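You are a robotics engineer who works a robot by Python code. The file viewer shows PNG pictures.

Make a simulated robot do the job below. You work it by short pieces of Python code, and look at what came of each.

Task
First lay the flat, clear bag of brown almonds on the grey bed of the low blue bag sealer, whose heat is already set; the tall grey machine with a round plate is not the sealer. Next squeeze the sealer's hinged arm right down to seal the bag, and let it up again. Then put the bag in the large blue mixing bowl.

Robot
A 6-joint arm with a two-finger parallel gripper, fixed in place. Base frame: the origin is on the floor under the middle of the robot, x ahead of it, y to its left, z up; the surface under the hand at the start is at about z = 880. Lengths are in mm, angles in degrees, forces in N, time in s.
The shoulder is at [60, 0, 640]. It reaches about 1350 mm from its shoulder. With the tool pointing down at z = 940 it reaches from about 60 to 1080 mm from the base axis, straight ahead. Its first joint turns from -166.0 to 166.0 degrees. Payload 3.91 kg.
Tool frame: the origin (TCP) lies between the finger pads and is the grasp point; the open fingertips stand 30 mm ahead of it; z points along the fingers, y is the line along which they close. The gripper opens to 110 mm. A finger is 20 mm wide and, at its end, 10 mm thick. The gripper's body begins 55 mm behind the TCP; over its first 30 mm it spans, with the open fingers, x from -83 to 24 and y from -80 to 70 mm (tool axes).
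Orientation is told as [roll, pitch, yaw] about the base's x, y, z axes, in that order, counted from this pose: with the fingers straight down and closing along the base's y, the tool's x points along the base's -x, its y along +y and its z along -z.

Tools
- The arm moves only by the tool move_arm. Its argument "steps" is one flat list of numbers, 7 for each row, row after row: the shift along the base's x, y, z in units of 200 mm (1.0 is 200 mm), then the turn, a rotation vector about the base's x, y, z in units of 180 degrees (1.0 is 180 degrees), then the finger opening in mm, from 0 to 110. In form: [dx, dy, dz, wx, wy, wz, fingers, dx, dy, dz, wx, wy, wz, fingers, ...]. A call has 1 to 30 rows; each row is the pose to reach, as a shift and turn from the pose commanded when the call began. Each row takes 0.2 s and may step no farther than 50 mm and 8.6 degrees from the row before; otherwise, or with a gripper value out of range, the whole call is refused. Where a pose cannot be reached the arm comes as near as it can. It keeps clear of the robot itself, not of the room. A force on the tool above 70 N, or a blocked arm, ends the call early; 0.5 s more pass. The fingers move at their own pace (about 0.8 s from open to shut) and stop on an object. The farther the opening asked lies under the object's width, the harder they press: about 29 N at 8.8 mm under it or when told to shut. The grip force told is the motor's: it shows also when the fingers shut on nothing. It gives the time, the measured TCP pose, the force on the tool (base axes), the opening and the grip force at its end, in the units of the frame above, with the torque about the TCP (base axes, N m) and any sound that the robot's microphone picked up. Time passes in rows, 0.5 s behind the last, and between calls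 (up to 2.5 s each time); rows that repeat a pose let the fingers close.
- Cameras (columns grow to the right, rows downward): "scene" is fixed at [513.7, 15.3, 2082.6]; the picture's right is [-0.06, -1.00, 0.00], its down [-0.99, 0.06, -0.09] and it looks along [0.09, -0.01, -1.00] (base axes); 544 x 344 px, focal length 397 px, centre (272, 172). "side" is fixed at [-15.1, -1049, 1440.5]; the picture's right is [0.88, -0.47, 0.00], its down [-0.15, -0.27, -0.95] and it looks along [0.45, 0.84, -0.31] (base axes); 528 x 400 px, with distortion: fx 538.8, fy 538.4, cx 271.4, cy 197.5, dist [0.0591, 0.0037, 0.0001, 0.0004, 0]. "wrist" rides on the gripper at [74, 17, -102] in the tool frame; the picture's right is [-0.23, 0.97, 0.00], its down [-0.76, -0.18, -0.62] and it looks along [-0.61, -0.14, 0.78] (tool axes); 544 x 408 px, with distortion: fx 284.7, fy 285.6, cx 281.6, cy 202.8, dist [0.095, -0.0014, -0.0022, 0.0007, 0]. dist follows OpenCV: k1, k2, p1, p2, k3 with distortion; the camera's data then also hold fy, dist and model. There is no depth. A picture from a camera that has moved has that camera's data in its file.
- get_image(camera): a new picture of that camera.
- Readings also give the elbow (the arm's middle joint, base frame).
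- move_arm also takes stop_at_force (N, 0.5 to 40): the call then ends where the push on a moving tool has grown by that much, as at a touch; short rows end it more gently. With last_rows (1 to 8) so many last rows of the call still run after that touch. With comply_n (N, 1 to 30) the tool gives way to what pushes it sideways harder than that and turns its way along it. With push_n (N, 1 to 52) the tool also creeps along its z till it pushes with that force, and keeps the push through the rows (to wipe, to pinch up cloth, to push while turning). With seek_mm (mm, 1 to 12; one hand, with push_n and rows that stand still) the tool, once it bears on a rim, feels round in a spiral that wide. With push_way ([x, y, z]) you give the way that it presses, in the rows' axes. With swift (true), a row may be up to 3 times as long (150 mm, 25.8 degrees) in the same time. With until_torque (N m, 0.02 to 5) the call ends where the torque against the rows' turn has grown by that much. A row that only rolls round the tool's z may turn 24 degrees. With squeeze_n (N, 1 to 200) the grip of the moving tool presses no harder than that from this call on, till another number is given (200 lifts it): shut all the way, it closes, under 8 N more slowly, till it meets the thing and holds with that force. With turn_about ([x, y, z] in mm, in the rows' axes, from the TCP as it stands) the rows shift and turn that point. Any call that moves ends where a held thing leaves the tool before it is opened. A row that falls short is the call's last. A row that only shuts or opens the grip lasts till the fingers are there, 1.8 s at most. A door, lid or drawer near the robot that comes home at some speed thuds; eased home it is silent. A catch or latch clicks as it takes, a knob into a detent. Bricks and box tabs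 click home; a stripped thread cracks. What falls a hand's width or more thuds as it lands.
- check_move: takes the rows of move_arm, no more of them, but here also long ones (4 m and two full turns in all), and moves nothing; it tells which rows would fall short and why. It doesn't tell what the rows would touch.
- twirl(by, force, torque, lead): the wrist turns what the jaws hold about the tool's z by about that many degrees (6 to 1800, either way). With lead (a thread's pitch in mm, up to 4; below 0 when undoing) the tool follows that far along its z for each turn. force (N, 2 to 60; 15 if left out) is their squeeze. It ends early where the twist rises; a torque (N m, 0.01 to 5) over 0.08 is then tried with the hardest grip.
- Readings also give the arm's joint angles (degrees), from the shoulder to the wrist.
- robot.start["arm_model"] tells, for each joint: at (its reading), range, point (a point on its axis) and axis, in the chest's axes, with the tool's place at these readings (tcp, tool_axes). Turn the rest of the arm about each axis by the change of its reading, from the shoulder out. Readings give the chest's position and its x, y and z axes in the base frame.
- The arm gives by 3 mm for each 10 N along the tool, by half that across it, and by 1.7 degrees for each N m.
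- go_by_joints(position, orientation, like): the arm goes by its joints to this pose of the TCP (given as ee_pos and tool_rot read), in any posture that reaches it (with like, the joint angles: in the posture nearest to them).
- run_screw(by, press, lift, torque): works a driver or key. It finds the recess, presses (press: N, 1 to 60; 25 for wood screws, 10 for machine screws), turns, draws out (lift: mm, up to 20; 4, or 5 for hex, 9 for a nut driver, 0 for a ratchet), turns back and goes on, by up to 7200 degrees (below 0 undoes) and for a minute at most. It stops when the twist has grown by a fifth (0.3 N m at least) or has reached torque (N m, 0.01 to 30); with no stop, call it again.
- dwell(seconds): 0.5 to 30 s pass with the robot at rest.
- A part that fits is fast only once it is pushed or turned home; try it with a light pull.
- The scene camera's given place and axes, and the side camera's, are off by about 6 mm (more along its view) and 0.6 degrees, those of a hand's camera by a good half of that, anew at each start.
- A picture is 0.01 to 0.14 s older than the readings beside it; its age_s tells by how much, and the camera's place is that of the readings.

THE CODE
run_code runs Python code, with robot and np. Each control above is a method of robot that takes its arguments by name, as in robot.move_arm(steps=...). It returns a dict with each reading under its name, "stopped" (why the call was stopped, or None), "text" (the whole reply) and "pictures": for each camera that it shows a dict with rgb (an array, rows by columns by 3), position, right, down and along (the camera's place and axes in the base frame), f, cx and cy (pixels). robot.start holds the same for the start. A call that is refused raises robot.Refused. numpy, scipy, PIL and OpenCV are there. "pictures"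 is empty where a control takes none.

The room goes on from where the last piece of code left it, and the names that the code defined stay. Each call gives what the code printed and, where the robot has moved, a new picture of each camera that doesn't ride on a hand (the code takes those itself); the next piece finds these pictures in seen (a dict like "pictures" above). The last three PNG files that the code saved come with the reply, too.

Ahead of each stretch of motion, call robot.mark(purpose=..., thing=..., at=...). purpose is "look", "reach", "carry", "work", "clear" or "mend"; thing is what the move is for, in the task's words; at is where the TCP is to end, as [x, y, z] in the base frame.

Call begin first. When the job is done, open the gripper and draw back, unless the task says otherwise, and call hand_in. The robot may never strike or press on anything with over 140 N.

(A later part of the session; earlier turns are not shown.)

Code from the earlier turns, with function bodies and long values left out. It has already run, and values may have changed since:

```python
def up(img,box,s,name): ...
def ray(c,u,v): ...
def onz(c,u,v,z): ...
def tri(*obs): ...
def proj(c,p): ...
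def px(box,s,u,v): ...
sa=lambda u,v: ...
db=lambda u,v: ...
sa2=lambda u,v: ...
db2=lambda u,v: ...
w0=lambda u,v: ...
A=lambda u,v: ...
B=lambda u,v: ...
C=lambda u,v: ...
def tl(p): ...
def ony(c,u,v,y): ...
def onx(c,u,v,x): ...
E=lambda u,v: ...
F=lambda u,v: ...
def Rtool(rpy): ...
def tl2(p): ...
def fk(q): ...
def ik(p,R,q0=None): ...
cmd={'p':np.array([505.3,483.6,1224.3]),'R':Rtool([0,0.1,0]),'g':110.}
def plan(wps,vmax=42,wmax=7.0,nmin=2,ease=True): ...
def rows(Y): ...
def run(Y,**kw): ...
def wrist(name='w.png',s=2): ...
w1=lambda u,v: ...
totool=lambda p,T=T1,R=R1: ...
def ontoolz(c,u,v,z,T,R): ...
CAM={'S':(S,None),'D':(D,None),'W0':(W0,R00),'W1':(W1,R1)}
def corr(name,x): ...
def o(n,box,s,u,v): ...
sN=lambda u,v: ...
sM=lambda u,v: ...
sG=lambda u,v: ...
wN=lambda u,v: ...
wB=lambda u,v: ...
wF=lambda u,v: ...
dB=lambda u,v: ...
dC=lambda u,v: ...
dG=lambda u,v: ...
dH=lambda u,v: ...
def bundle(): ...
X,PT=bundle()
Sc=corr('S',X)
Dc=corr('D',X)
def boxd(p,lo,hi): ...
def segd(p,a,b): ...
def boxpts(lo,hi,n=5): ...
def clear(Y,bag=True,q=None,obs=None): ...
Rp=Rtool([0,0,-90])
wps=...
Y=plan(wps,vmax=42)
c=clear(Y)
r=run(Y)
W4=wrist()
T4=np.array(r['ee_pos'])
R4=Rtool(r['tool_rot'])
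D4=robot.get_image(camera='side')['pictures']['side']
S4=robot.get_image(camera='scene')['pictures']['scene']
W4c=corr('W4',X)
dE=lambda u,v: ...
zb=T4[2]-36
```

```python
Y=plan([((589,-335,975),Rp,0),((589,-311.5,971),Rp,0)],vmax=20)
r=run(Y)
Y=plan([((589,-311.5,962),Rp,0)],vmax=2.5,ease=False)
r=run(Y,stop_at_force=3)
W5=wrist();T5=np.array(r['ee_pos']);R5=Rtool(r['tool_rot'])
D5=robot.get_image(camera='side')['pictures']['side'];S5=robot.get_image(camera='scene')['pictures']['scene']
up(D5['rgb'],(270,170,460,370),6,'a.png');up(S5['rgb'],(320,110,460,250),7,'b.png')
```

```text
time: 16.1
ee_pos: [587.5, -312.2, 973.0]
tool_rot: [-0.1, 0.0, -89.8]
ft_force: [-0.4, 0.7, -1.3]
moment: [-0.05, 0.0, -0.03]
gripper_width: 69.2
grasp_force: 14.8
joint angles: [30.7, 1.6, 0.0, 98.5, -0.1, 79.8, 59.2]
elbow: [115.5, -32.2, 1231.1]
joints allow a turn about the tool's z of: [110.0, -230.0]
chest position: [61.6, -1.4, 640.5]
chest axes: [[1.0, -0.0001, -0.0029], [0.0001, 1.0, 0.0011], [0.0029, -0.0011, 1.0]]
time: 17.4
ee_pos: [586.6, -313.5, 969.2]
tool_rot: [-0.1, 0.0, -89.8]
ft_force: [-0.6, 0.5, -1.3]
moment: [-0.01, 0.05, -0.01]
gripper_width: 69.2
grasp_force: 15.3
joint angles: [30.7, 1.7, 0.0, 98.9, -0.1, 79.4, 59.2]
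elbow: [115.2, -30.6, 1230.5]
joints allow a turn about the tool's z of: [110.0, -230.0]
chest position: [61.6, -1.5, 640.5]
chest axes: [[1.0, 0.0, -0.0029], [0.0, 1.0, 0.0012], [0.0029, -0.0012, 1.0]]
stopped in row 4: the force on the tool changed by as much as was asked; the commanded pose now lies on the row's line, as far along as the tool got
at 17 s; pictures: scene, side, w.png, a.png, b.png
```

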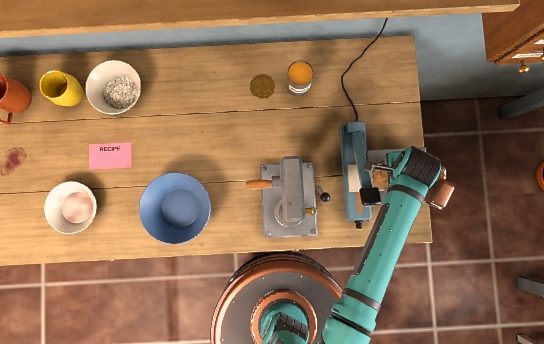

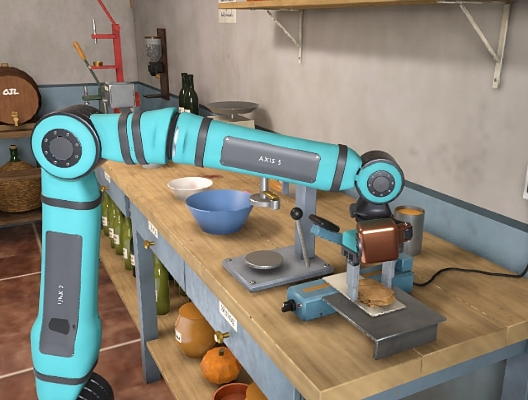

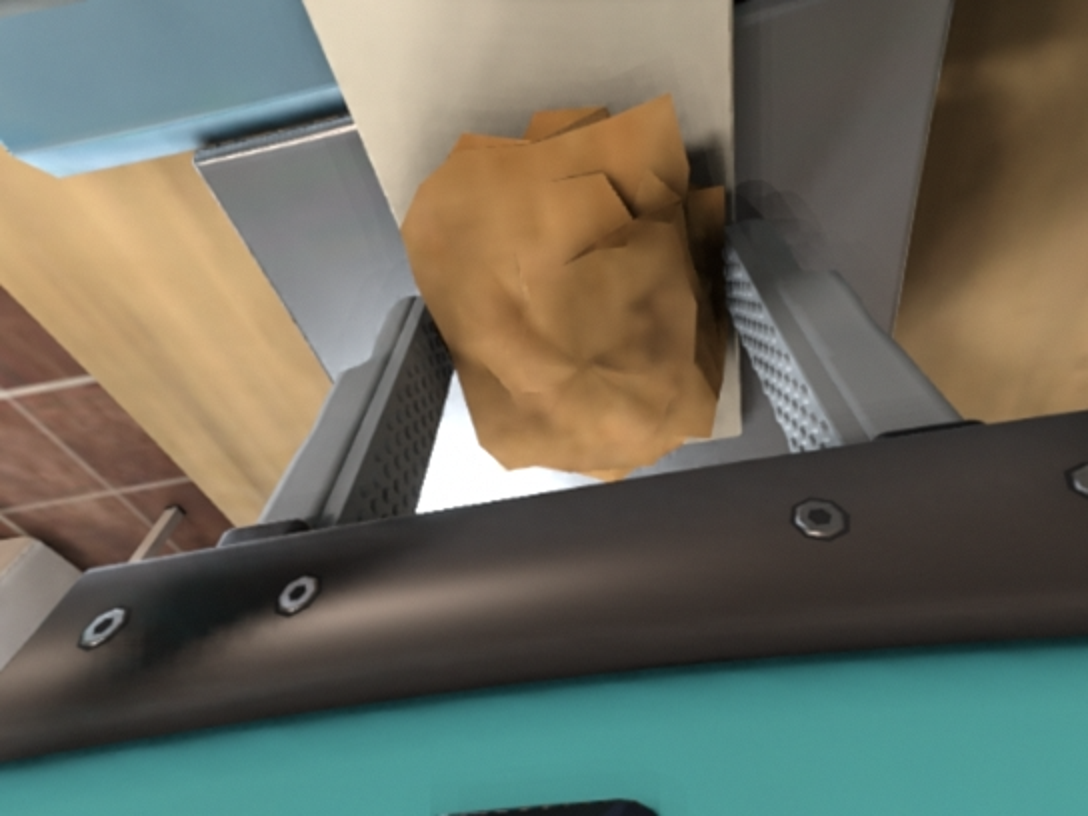

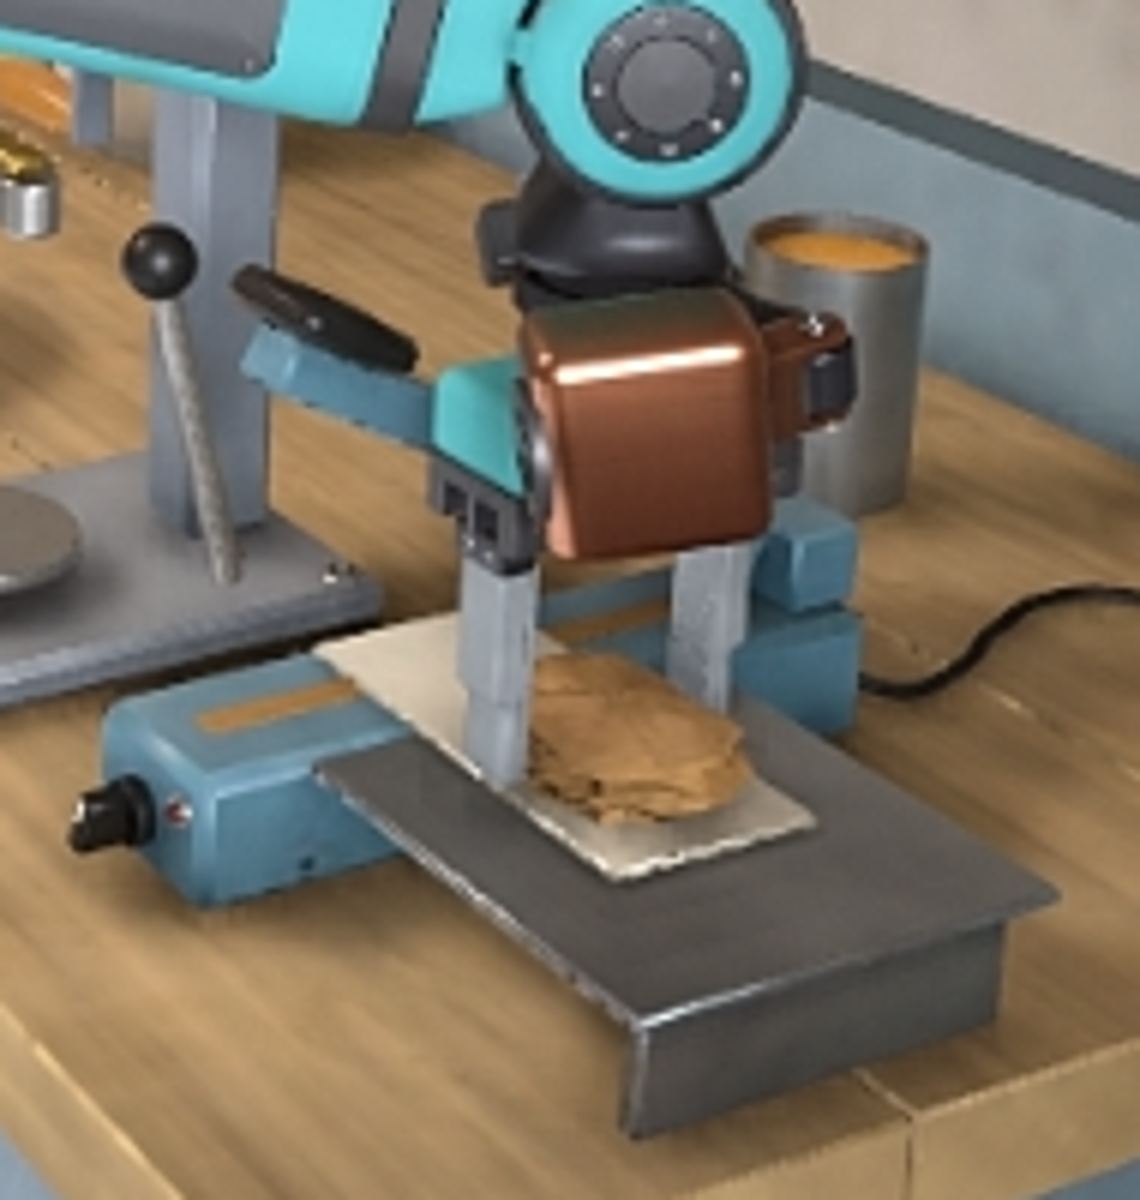

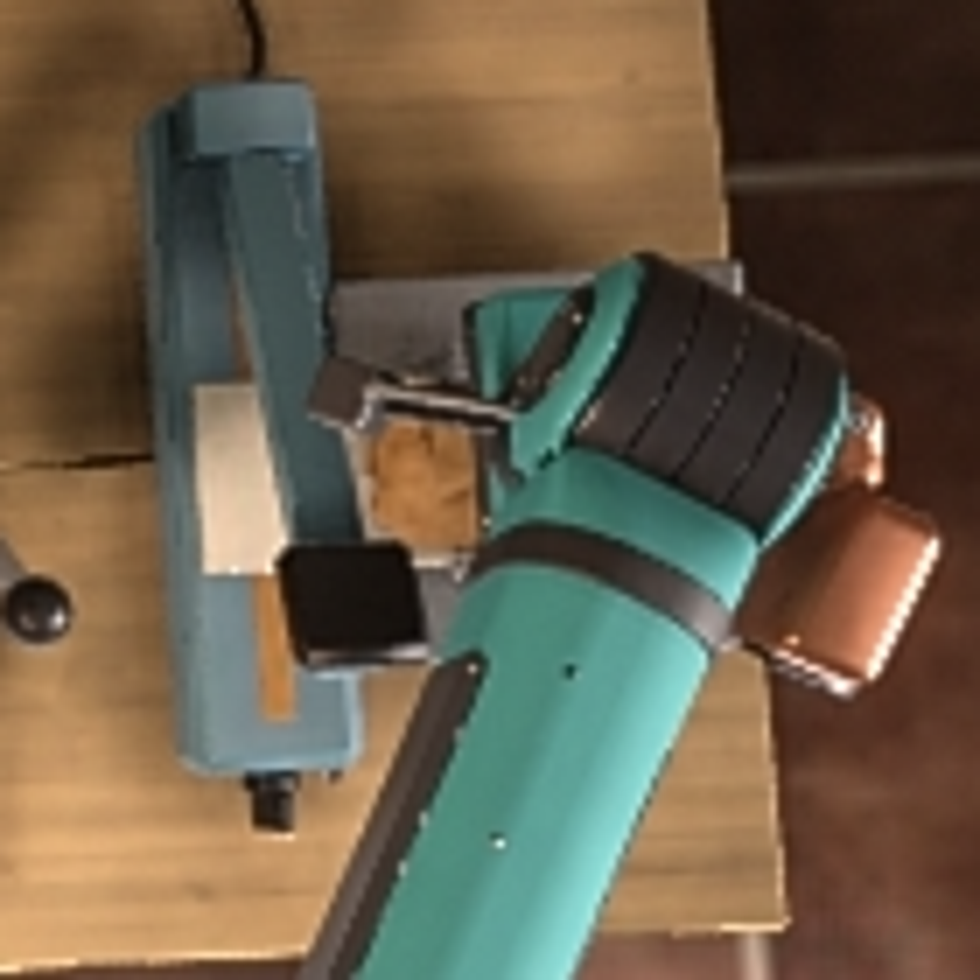

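```python
cmd['p']=np.array([589,-311.5,968.5]);cmd['R']=Rp.copy()
robot.mark(purpose='clear',thing='bag of almonds',at=[589,-313,1030])
Yo=np.array([np.r_[cmd['p'],0,0,0,104]]*3)
cmd['g']=104
Y2=plan([((589,-314,1020),Rp,104),((575,-305,1095),Rp,60),((548,-262,1138),Rp,0),((535,-226,1128),Rp,0)],vmax=34)
print(clear(Y2,bag=False)); print(Y2.round(0))
```

```text
{('body', 'sealarm'): (45, 0), ('body', 'pad'): (33, 0), ('cam', 'sealarm'): (34, 0), ('cam', 'pad'): (31, 0), ('wrist', 'pad'): (32, 0), ('fing', 'pad'): (7, 8), ('fing', 'sealarm'): (27, 8)}
[[ 589. -313.  980.    0.    0.    0.  104.]
 [ 589. -314. 1004.    0.    0.    0.  104.]
 [ 588. -313. 1037.    0.    0.    0.  101.]
 [ 582. -310. 1070.    0.    0.    0.   81.]
 [ 573. -303. 1101.    0.    0.    0.   53.]
 [ 560. -285. 1126.    0.    0.    0.   19.]
 [ 546. -258. 1138.    0.    0.    0.    0.]
 [ 538. -236. 1133.    0.    0.    0.    0.]
 [ 535. -226. 1128.    0.    0.    0.    0.]]
at 17 s; pictures: none, as the robot has not moved
```

```python
r=run(np.vstack([Yo,Y2]))
W6=wrist();T6=np.array(r['ee_pos']);R6=Rtool(r['tool_rot'])
D6=robot.get_image(camera='side')['pictures']['side'];S6=robot.get_image(camera='scene')['pictures']['scene']
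up(D6['rgb'],(270,170,460,370),6,'a.png');up(S6['rgb'],(320,110,460,250),7,'b.png')
```

```text
time: 20.7
ee_pos: [532.9, -227.6, 1127.5]
tool_rot: [-0.2, -0.2, -89.9]
ft_force: [0.0, 0.3, 0.1]
moment: [0.02, -0.01, -0.03]
gripper_width: 37.1
grasp_force: 0.1
joint angles: [25.6, -6.2, 0.0, 90.4, -0.2, 95.7, 64.3]
elbow: [40.6, 9.2, 1234.3]
joints allow a turn about the tool's z of: [100.0, -230.0]
chest position: [61.2, -1.2, 640.5]
chest axes: [[1.0, 0.0, -0.0024], [0.0, 1.0, 0.0007], [0.0024, -0.0007, 1.0]]
at 21 s; pictures: scene, side, w.png, a.png, b.png
```

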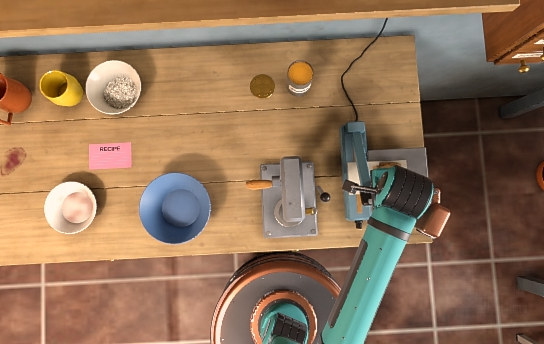

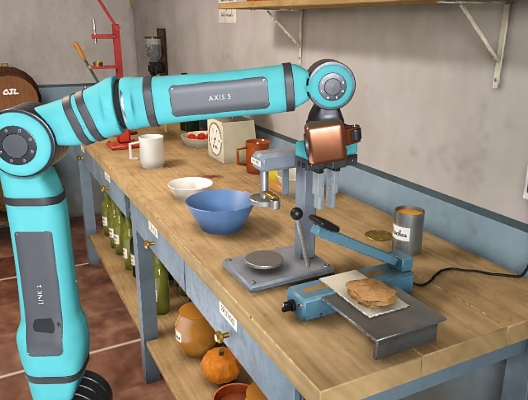

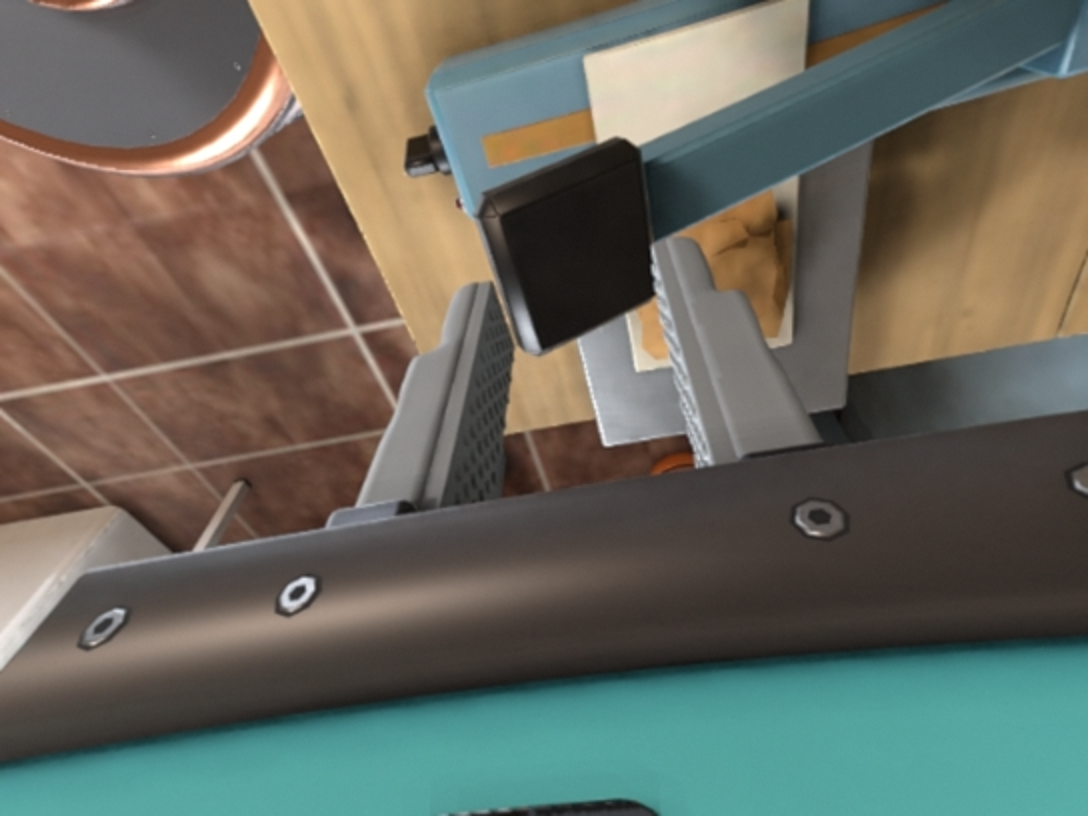

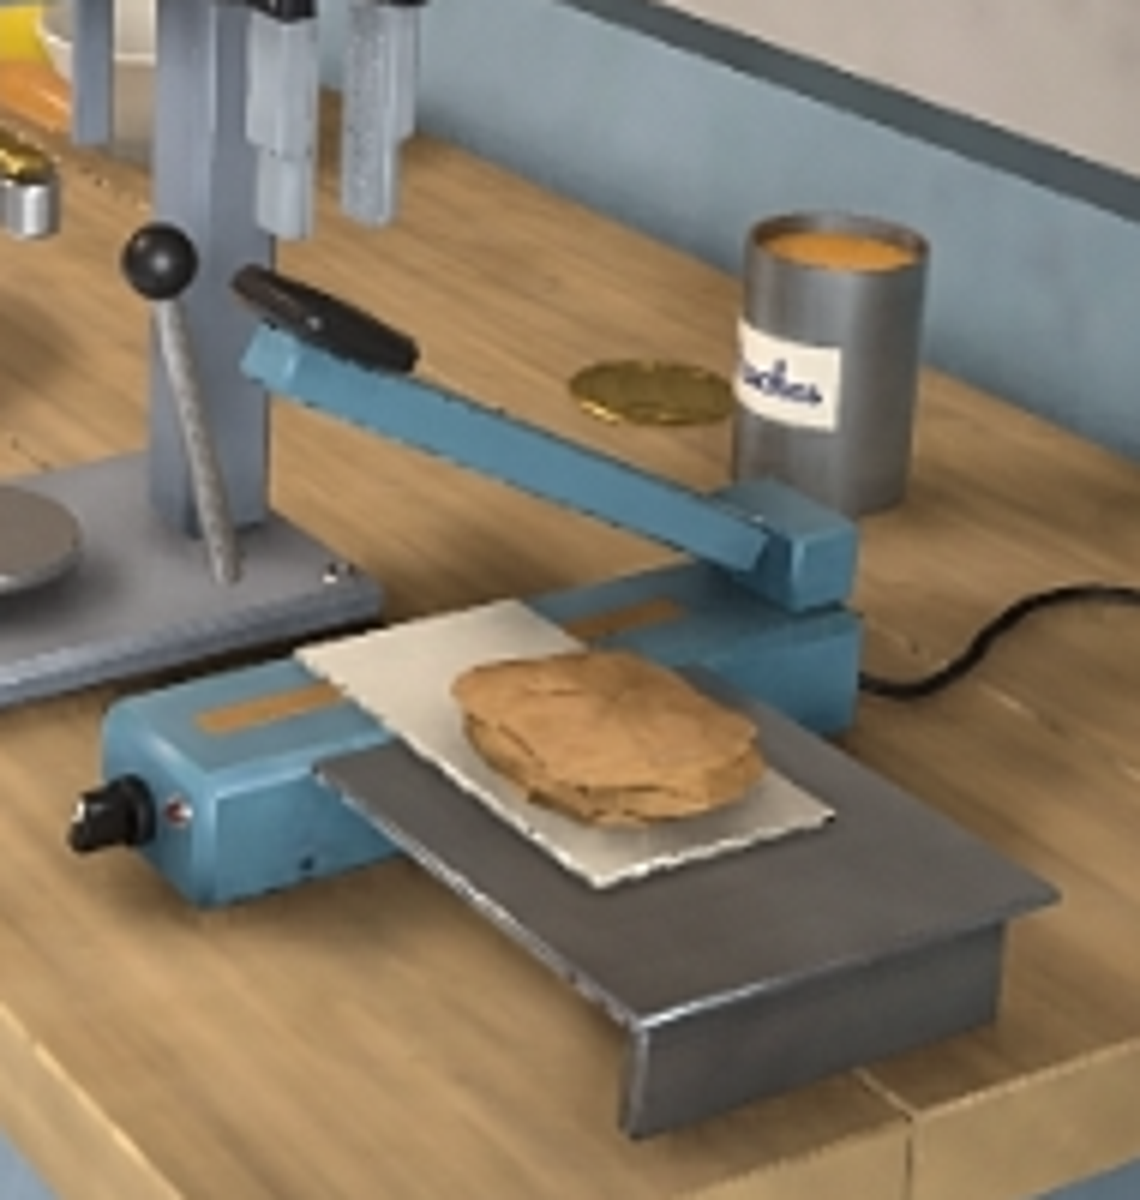

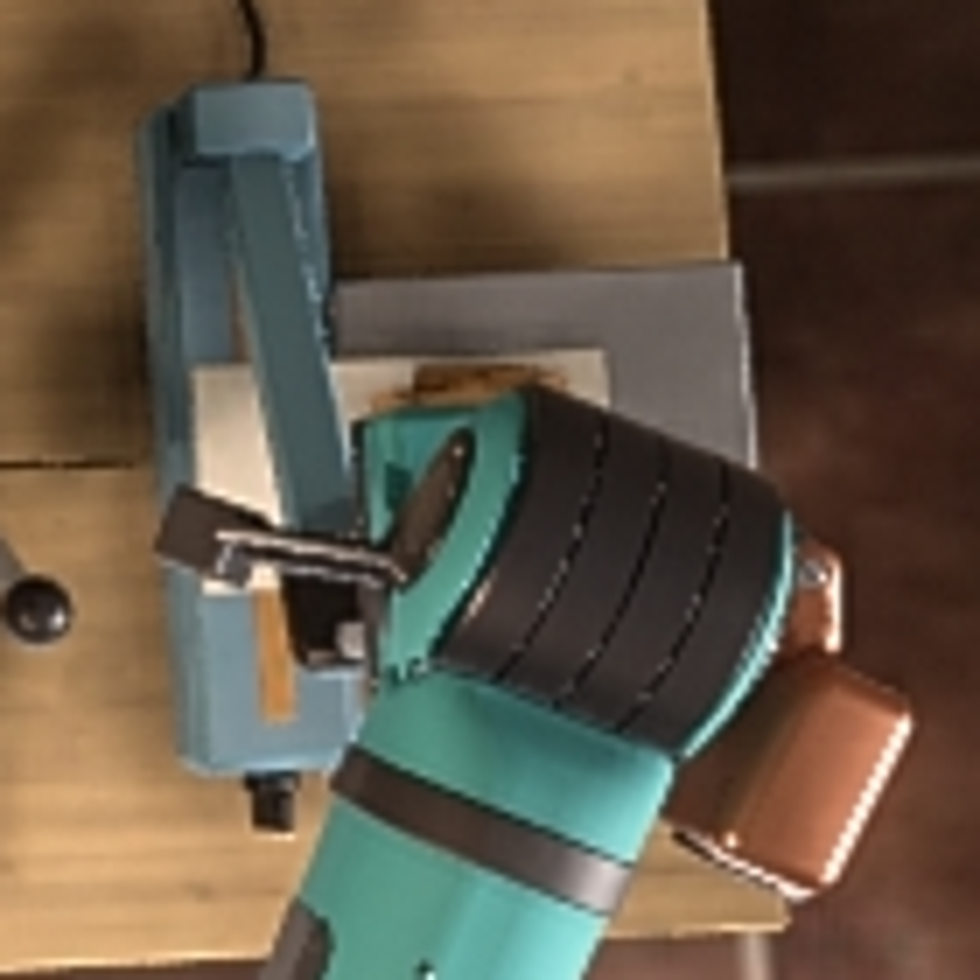

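```python
CAM['W6']=(W6,R6);W6c=corr('W6',X)
w6=lambda u,v:(W6c,)+px((0,0),2,u,v)
print('pad back right',tri(w6(652,298),(Sc,)+sM(694,688)[1:],(Dc,)+dC(414,172)[1:]))
print('pad back left',tri(w6(636,145),(Sc,)+sM(600,691)[1:]))
print('pad front right',tri(w6(537,350),(Sc,)+sM(704,768)[1:]))
print('pad front left',tri(w6(484,197),(Sc,)+sM(615,773)[1:]))
print('strip',[onz(*w6(*a),930).round(1) for a in [(484,136),(489,167),(590,110),(807,46),(807,66)]])
BC=[onz(*w6(*a),932.5).round(1) for a in [(584,55),(636,371),(793,343),(808,0)]];print('bag',BC)
print('bag side',[onz(Dc,*dE(*a),932.5).round(1) for a in [(294,651),(598,884),(836,814),(515,598)]])
W7=wrist()
```

```text
pad back right (array([ 551.4, -251.9, 1059.6]), [1.7, 0.9, 1.5])
pad back left (array([ 550.3, -187.9, 1130.6]), [0.1, 0.1])
pad front right (array([ 513.8, -248. , 1083.3]), [2.8, 2.8])
pad front left (array([ 511.8, -206.6, 1071.4]), [1.4, 1.4])
strip [array([ 490.1, -224.7,  930. ]), array([ 488.2, -238.2,  930. ]), array([ 541.1, -225.4,  930. ]), array([ 634.8, -224.7,  930. ]), array([ 635.3, -232. ,  930. ])]
bag [array([ 542.6, -204.2,  932.5]), array([ 540.9, -373. ,  932.5]), array([ 633.9, -373.8,  932.5]), array([ 633.3, -208.7,  932.5])]
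bag side [array([ 541.7, -200. ,  932.5]), array([ 538.7, -371.2,  932.5]), array([ 630.1, -371.6,  932.5]), array([ 634. , -201.3,  932.5])]
at 22 s; pictures: w.png
```

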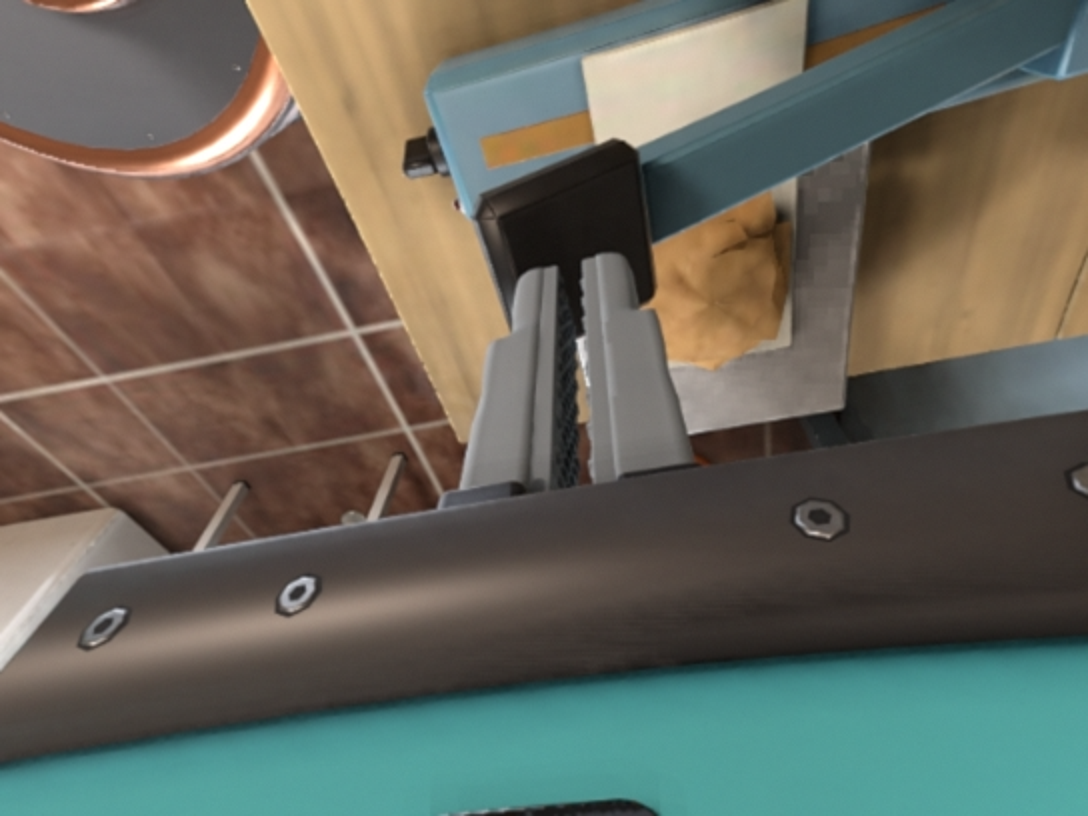

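```python
def arc(th):
    t=np.radians(th);return np.array([728-240*np.cos(t)+24*np.sin(t)+10,-227.5,940+240*np.sin(t)+24*np.cos(t)+30])
robot.mark(purpose='work',thing="sealer's hinged arm",at=[496,-229,993])
Y=plan([(arc(t),Rp,0) for t in (28,22,16,10,4.5)],vmax=15)
print(Y[:,:3].round(0).tolist())
r=run(Y)
W8=wrist()
D8=robot.get_image(camera='side')['pictures']['side'];up(D8['rgb'],(270,200,460,370),6,'a.png')
```

```text
[[536.0, -226.0, 1123.0], [537.0, -227.0, 1114.0], [537.0, -228.0, 1100.0], [529.0, -228.0, 1089.0], [522.0, -228.0, 1078.0], [516.0, -228.0, 1065.0], [511.0, -228.0, 1053.0], [507.0, -228.0, 1040.0], [504.0, -228.0, 1027.0], [502.0, -228.0, 1017.0], [501.0, -228.0, 1013.0]]
time: 24.2
ee_pos: [498.5, -229.0, 1014.2]
tool_rot: [-0.1, 0.0, -89.9]
ft_force: [-0.7, 1.3, 1.8]
moment: [0.06, 0.03, 0.01]
gripper_width: 0.0
grasp_force: 13.6
joint angles: [27.6, -9.8, 0.0, 105.9, 0.0, 84.0, 62.3]
elbow: [8.5, 26.8, 1233.6]
joints allow a turn about the tool's z of: [110.0, -230.0]
chest position: [60.9, -0.5, 638.9]
chest axes: [[1.0, 0.0, -0.0019], [0.0, 1.0, 0.0005], [0.0019, -0.0005, 1.0]]
at 24 s; pictures: scene, side, w.png, a.png
```

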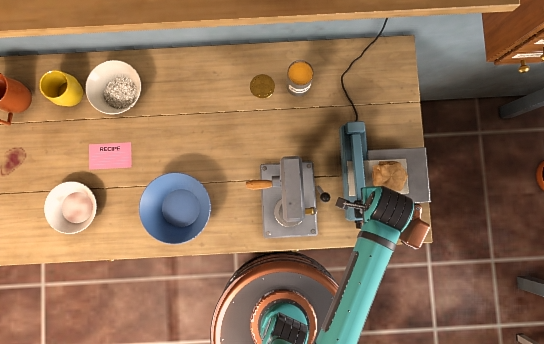

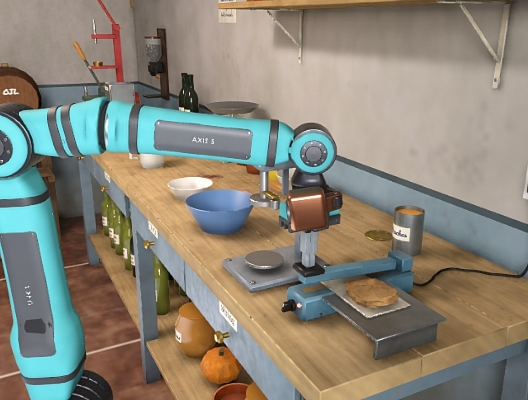

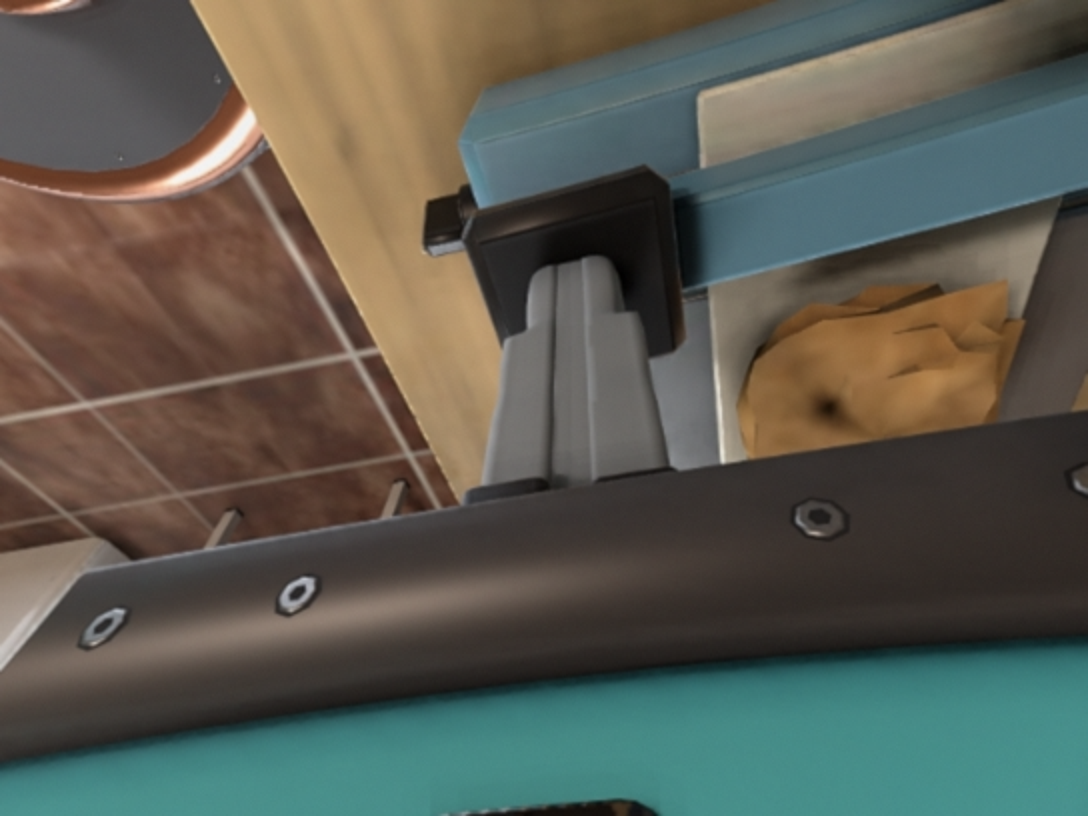

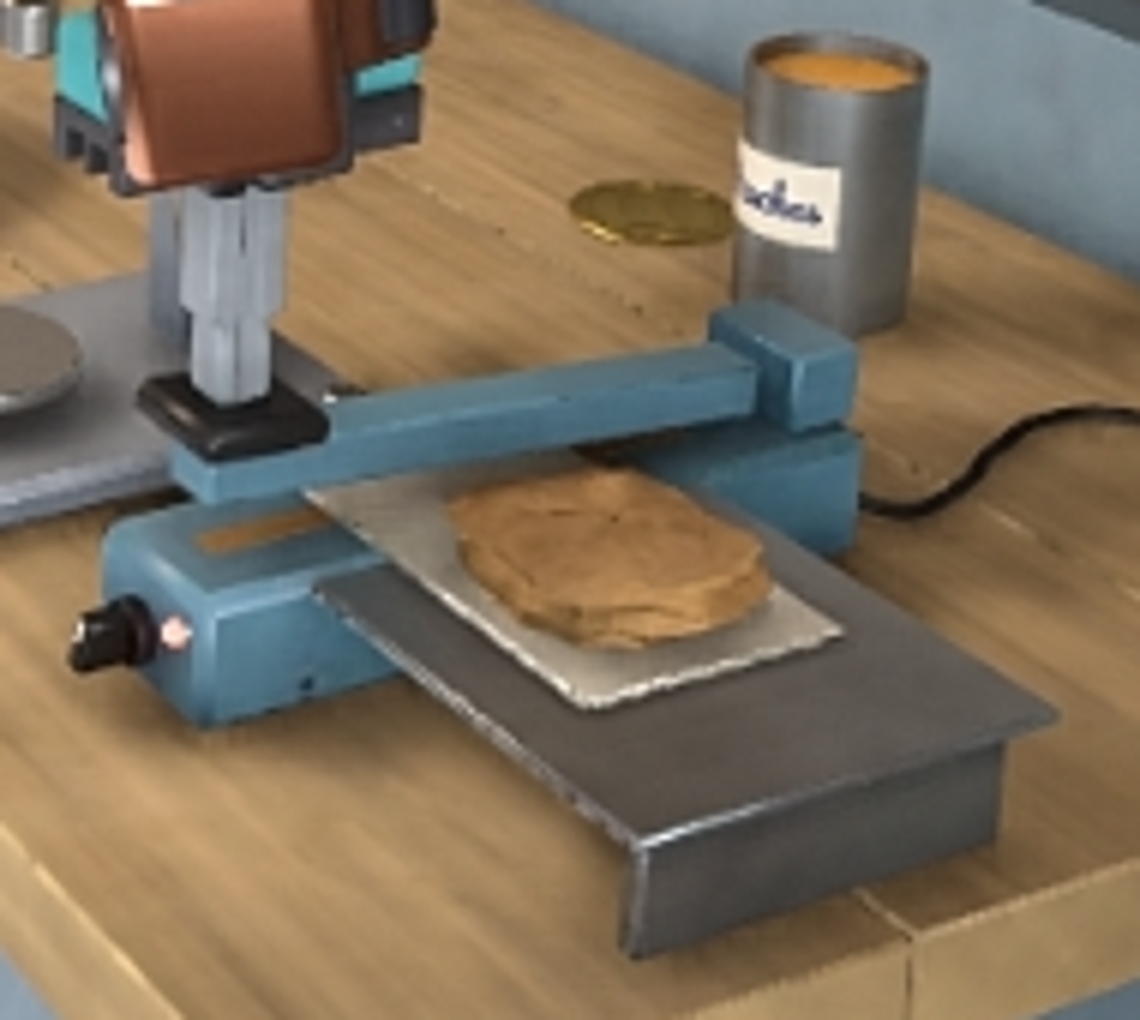

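```python
p0=cmd['p'].copy()
Y=np.array([np.r_[p0+[-1,0,-5],0,0,0,0],np.r_[p0+[-1.5,0,-10],0,0,0,0]]+[np.r_[p0+[-1.5,0,-10],0,0,0,0]]*8)
r=run(Y,push_n=30)
D9=robot.get_image(camera='side')['pictures']['side'];up(D9['rgb'],(270,200,460,370),6,'a.png')
W9=wrist()
```

```text
time: 26.4
ee_pos: [496.7, -228.9, 997.3]
tool_rot: [0.0, 0.0, -89.9]
ft_force: [0.4, -3.5, 32.3]
mean force: [0.93, -3.06, 24.98]
moment: [0.0, -0.06, -0.01]
gripper_width: 0.0
grasp_force: 14.3
joint angles: [27.6, -9.9, 0.0, 107.8, -0.1, 81.9, 62.3]
elbow: [8.5, 26.9, 1229.6]
joints allow a turn about the tool's z of: [110.0, -230.0]
chest position: [60.1, 0.0, 640.7]
chest axes: [[1.0, 0.0, -0.0007], [0.0, 1.0, 0.0003], [0.0007, -0.0003, 1.0]]
heard: thud
at 26 s; pictures: scene, side, a.png, w.png
```

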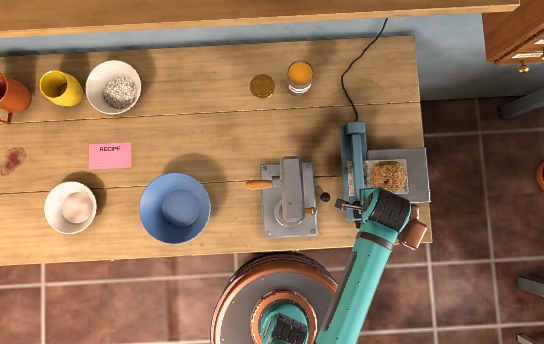

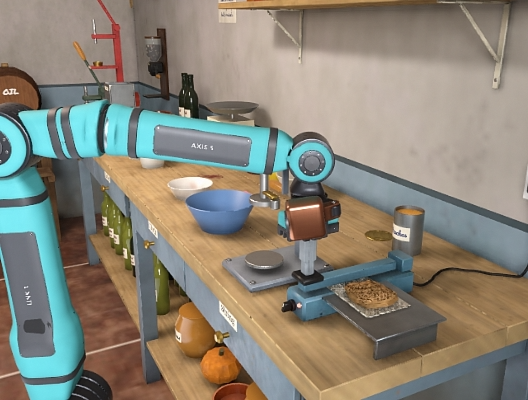

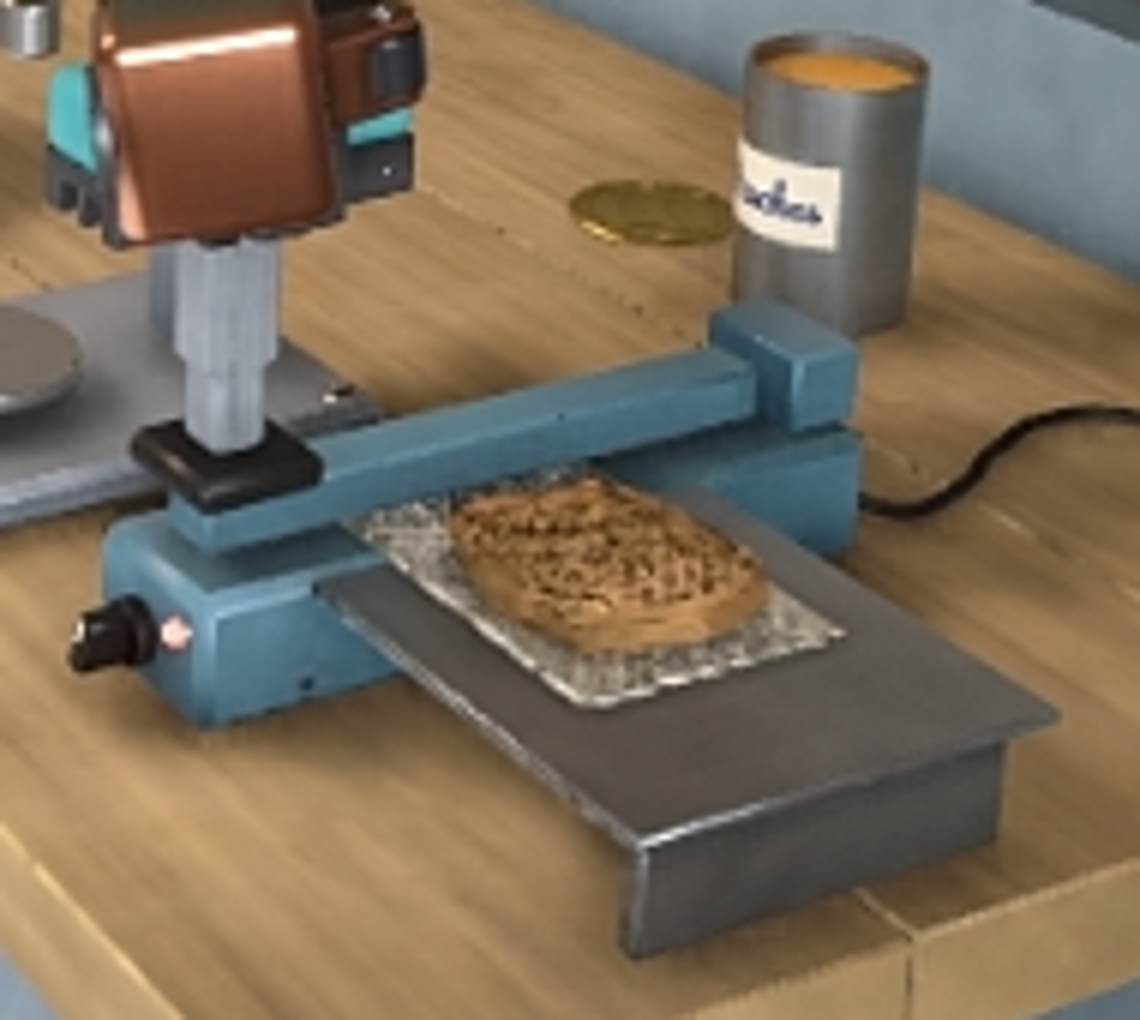

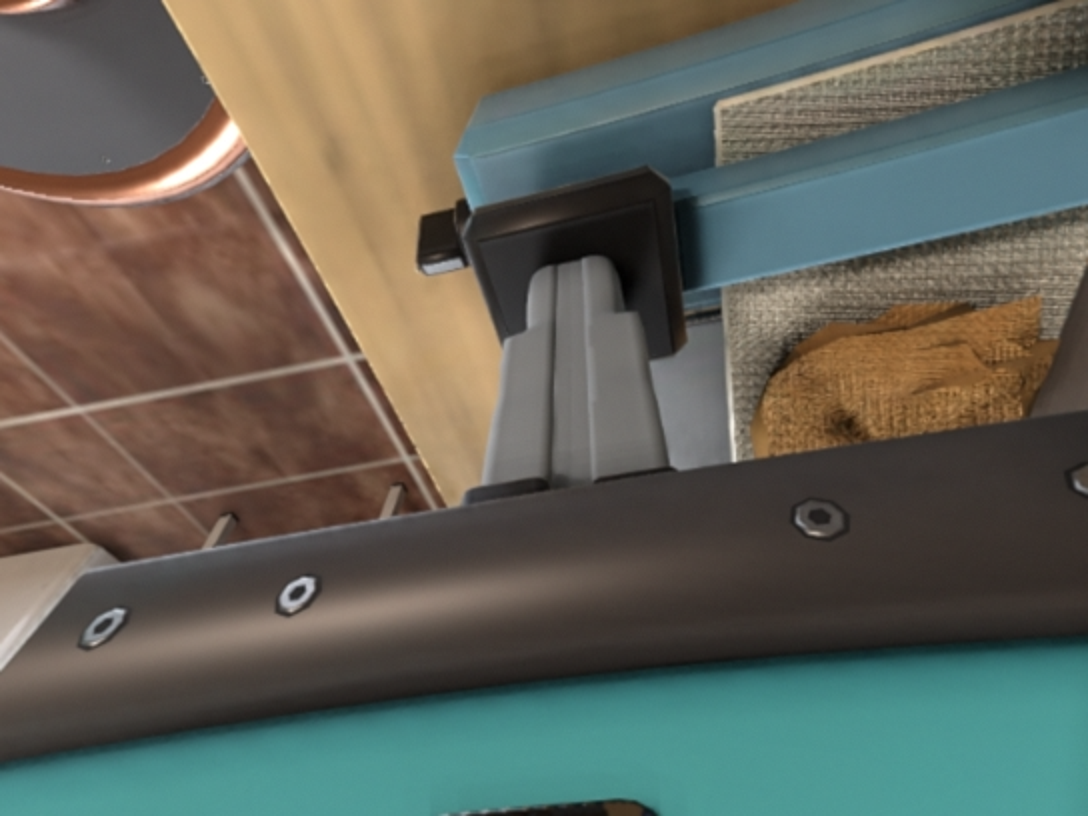

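```python
g=robot.get_image(camera='side');print(g['text'],g.get('taken'))
D10=g['pictures']['side'];up(D10['rgb'],(270,200,460,370),6,'a.png')
print([x['rgb'][304:307,298:301].reshape(-1,3).mean(0).round() for x in (D6,D8,D9,D10)])
```

```text
taken 
[array([102.,  86.,  87.]), array([244., 213., 202.]), array([244., 213., 201.]), array([244., 213., 201.])]
at 26 s; pictures: a.png
```

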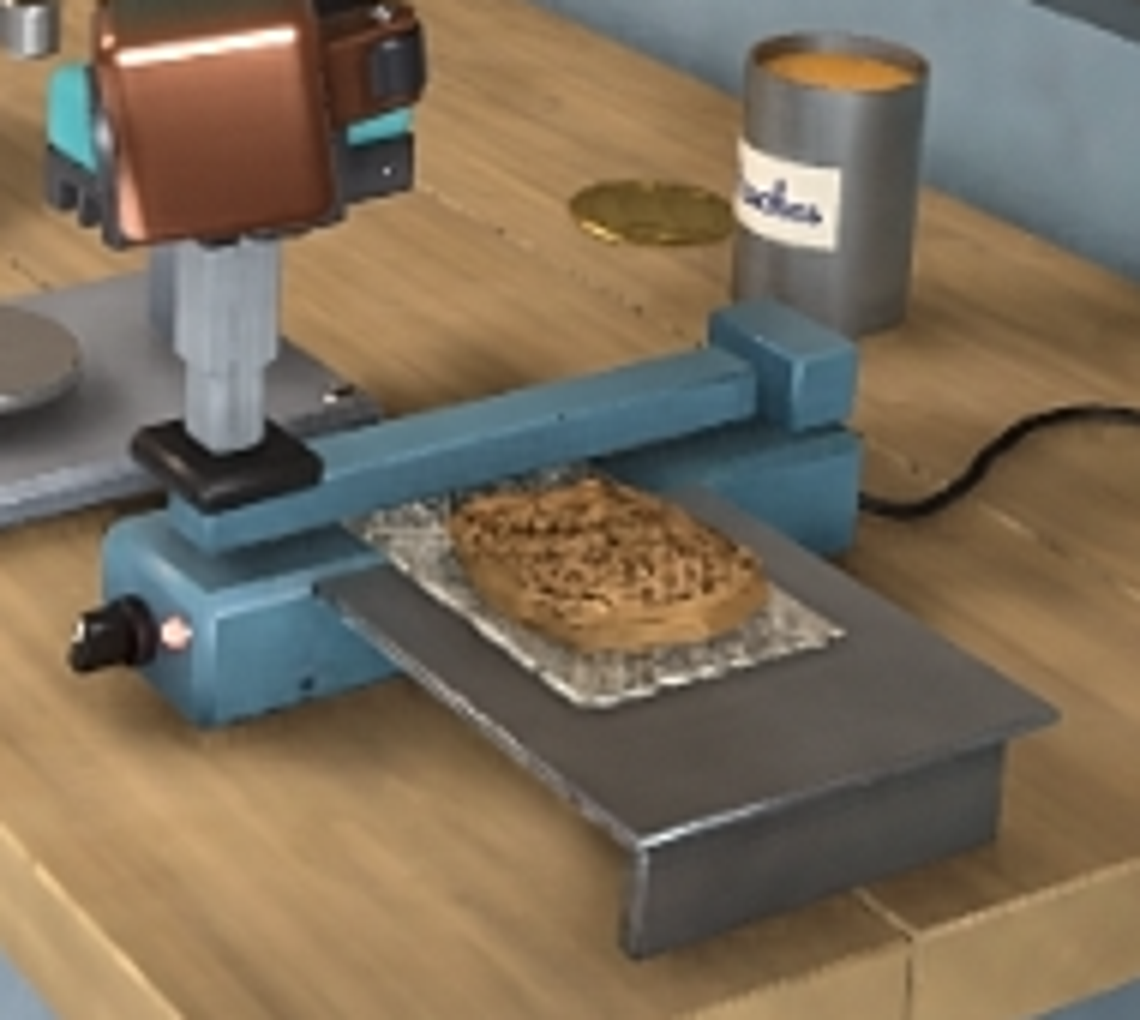

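```python
r=robot.dwell(seconds=1.0);print(r['text'])
D10=robot.get_image(camera='side')['pictures']['side'];up(D10['rgb'],(270,200,460,370),6,'a.png')
print(D10['rgb'][304:307,298:301].reshape(-1,3).mean(0).round())
```

```text
time: 27.4
ee_pos: [496.7, -228.9, 997.3]
tool_rot: [0.0, 0.0, -89.9]
ft_force: [1.1, -4.4, 31.1]
mean force: [1.03, -3.44, 31.66]
moment: [0.02, 0.0, -0.03]
gripper_width: 0.0
grasp_force: 14.3
joint angles: [27.6, -9.9, 0.0, 107.8, -0.1, 81.9, 62.3]
elbow: [8.5, 26.9, 1229.6]
chest position: [60.1, 0.0, 640.7]
chest axes: [[1.0, 0.0, -0.0007], [0.0, 1.0, 0.0002], [0.0007, -0.0002, 1.0]]
[244. 213. 201.]
at 27 s; pictures: scene, side, a.png
```

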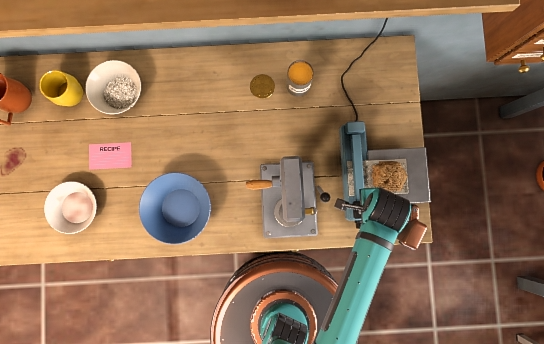

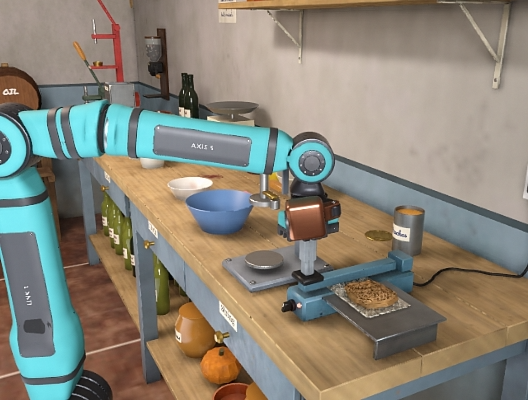

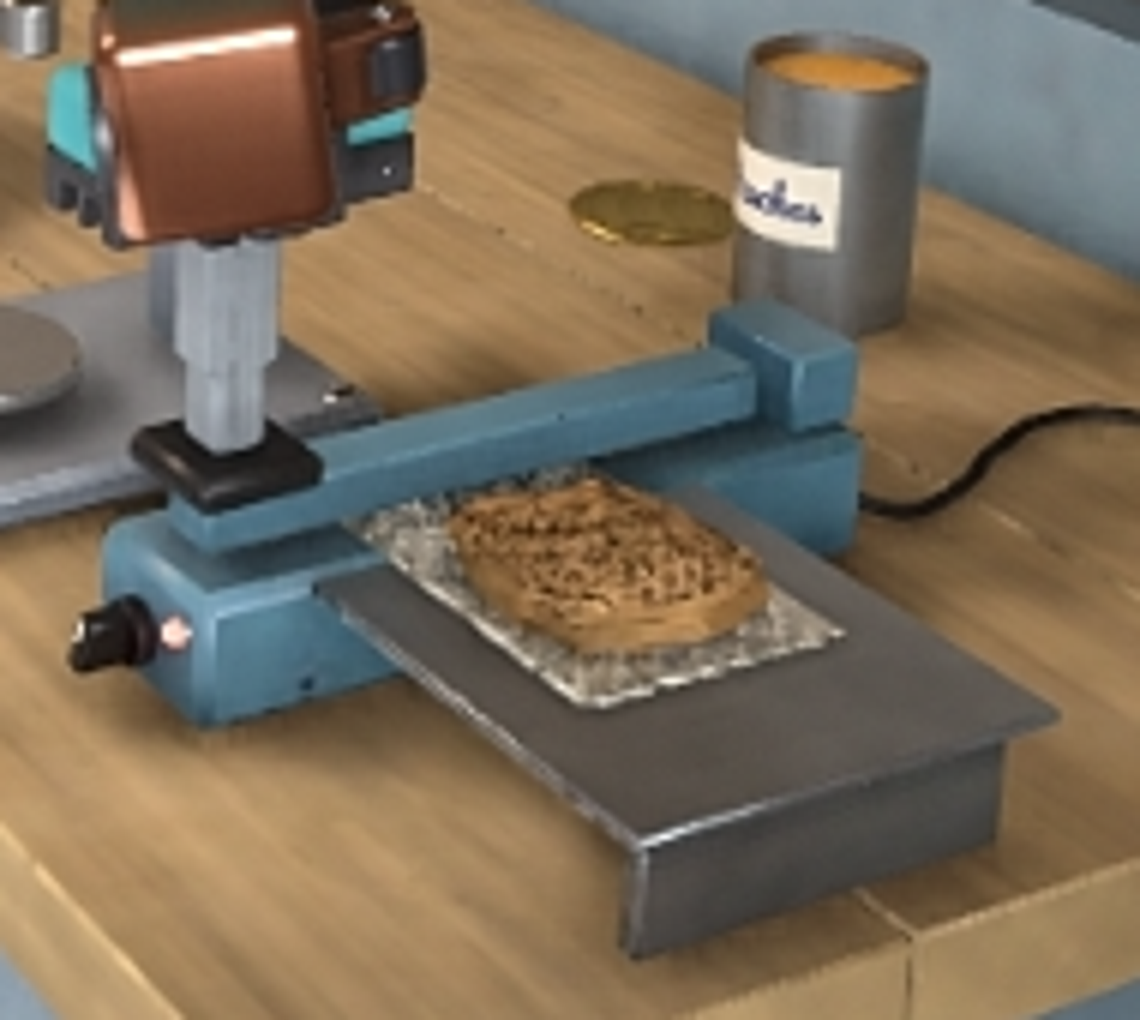

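```python
cmd['p']=np.array([499.2,-227.5,988.0]);cmd['R']=Rp.copy()
robot.mark(purpose='work',thing="sealer's hinged arm",at=[538,-229,1122])
Y=plan([(arc(t),Rp,0) for t in (4.5,10,16,22,28)]+[((541,-230,1126),Rp,0)],vmax=17)
r=run(Y)
D11=robot.get_image(camera='side')['pictures']['side'];up(D11['rgb'],(270,170,460,370),6,'a.png')
W11=wrist();T11=np.array(r['ee_pos']);R11=Rtool(r['tool_rot'])
print(D11['rgb'][304:307,298:301].reshape(-1,3).mean(0).round())
```

```text
time: 30.1
ee_pos: [539.9, -232.2, 1123.1]
tool_rot: [-0.2, 0.0, -89.8]
ft_force: [-0.5, -0.5, -0.7]
moment: [0.02, 0.0, 0.02]
gripper_width: 0.0
grasp_force: 14.4
joint angles: [25.9, -5.5, 0.0, 90.3, 0.0, 95.2, 64.0]
elbow: [50.4, 5.1, 1238.7]
joints allow a turn about the tool's z of: [100.0, -230.0]
chest position: [61.6, -1.0, 639.9]
chest axes: [[1.0, 0.0, -0.0024], [0.0, 1.0, 0.0007], [0.0024, -0.0007, 1.0]]
[103.  86.  87.]
at 30 s; pictures: scene, side, a.png, w.png
```

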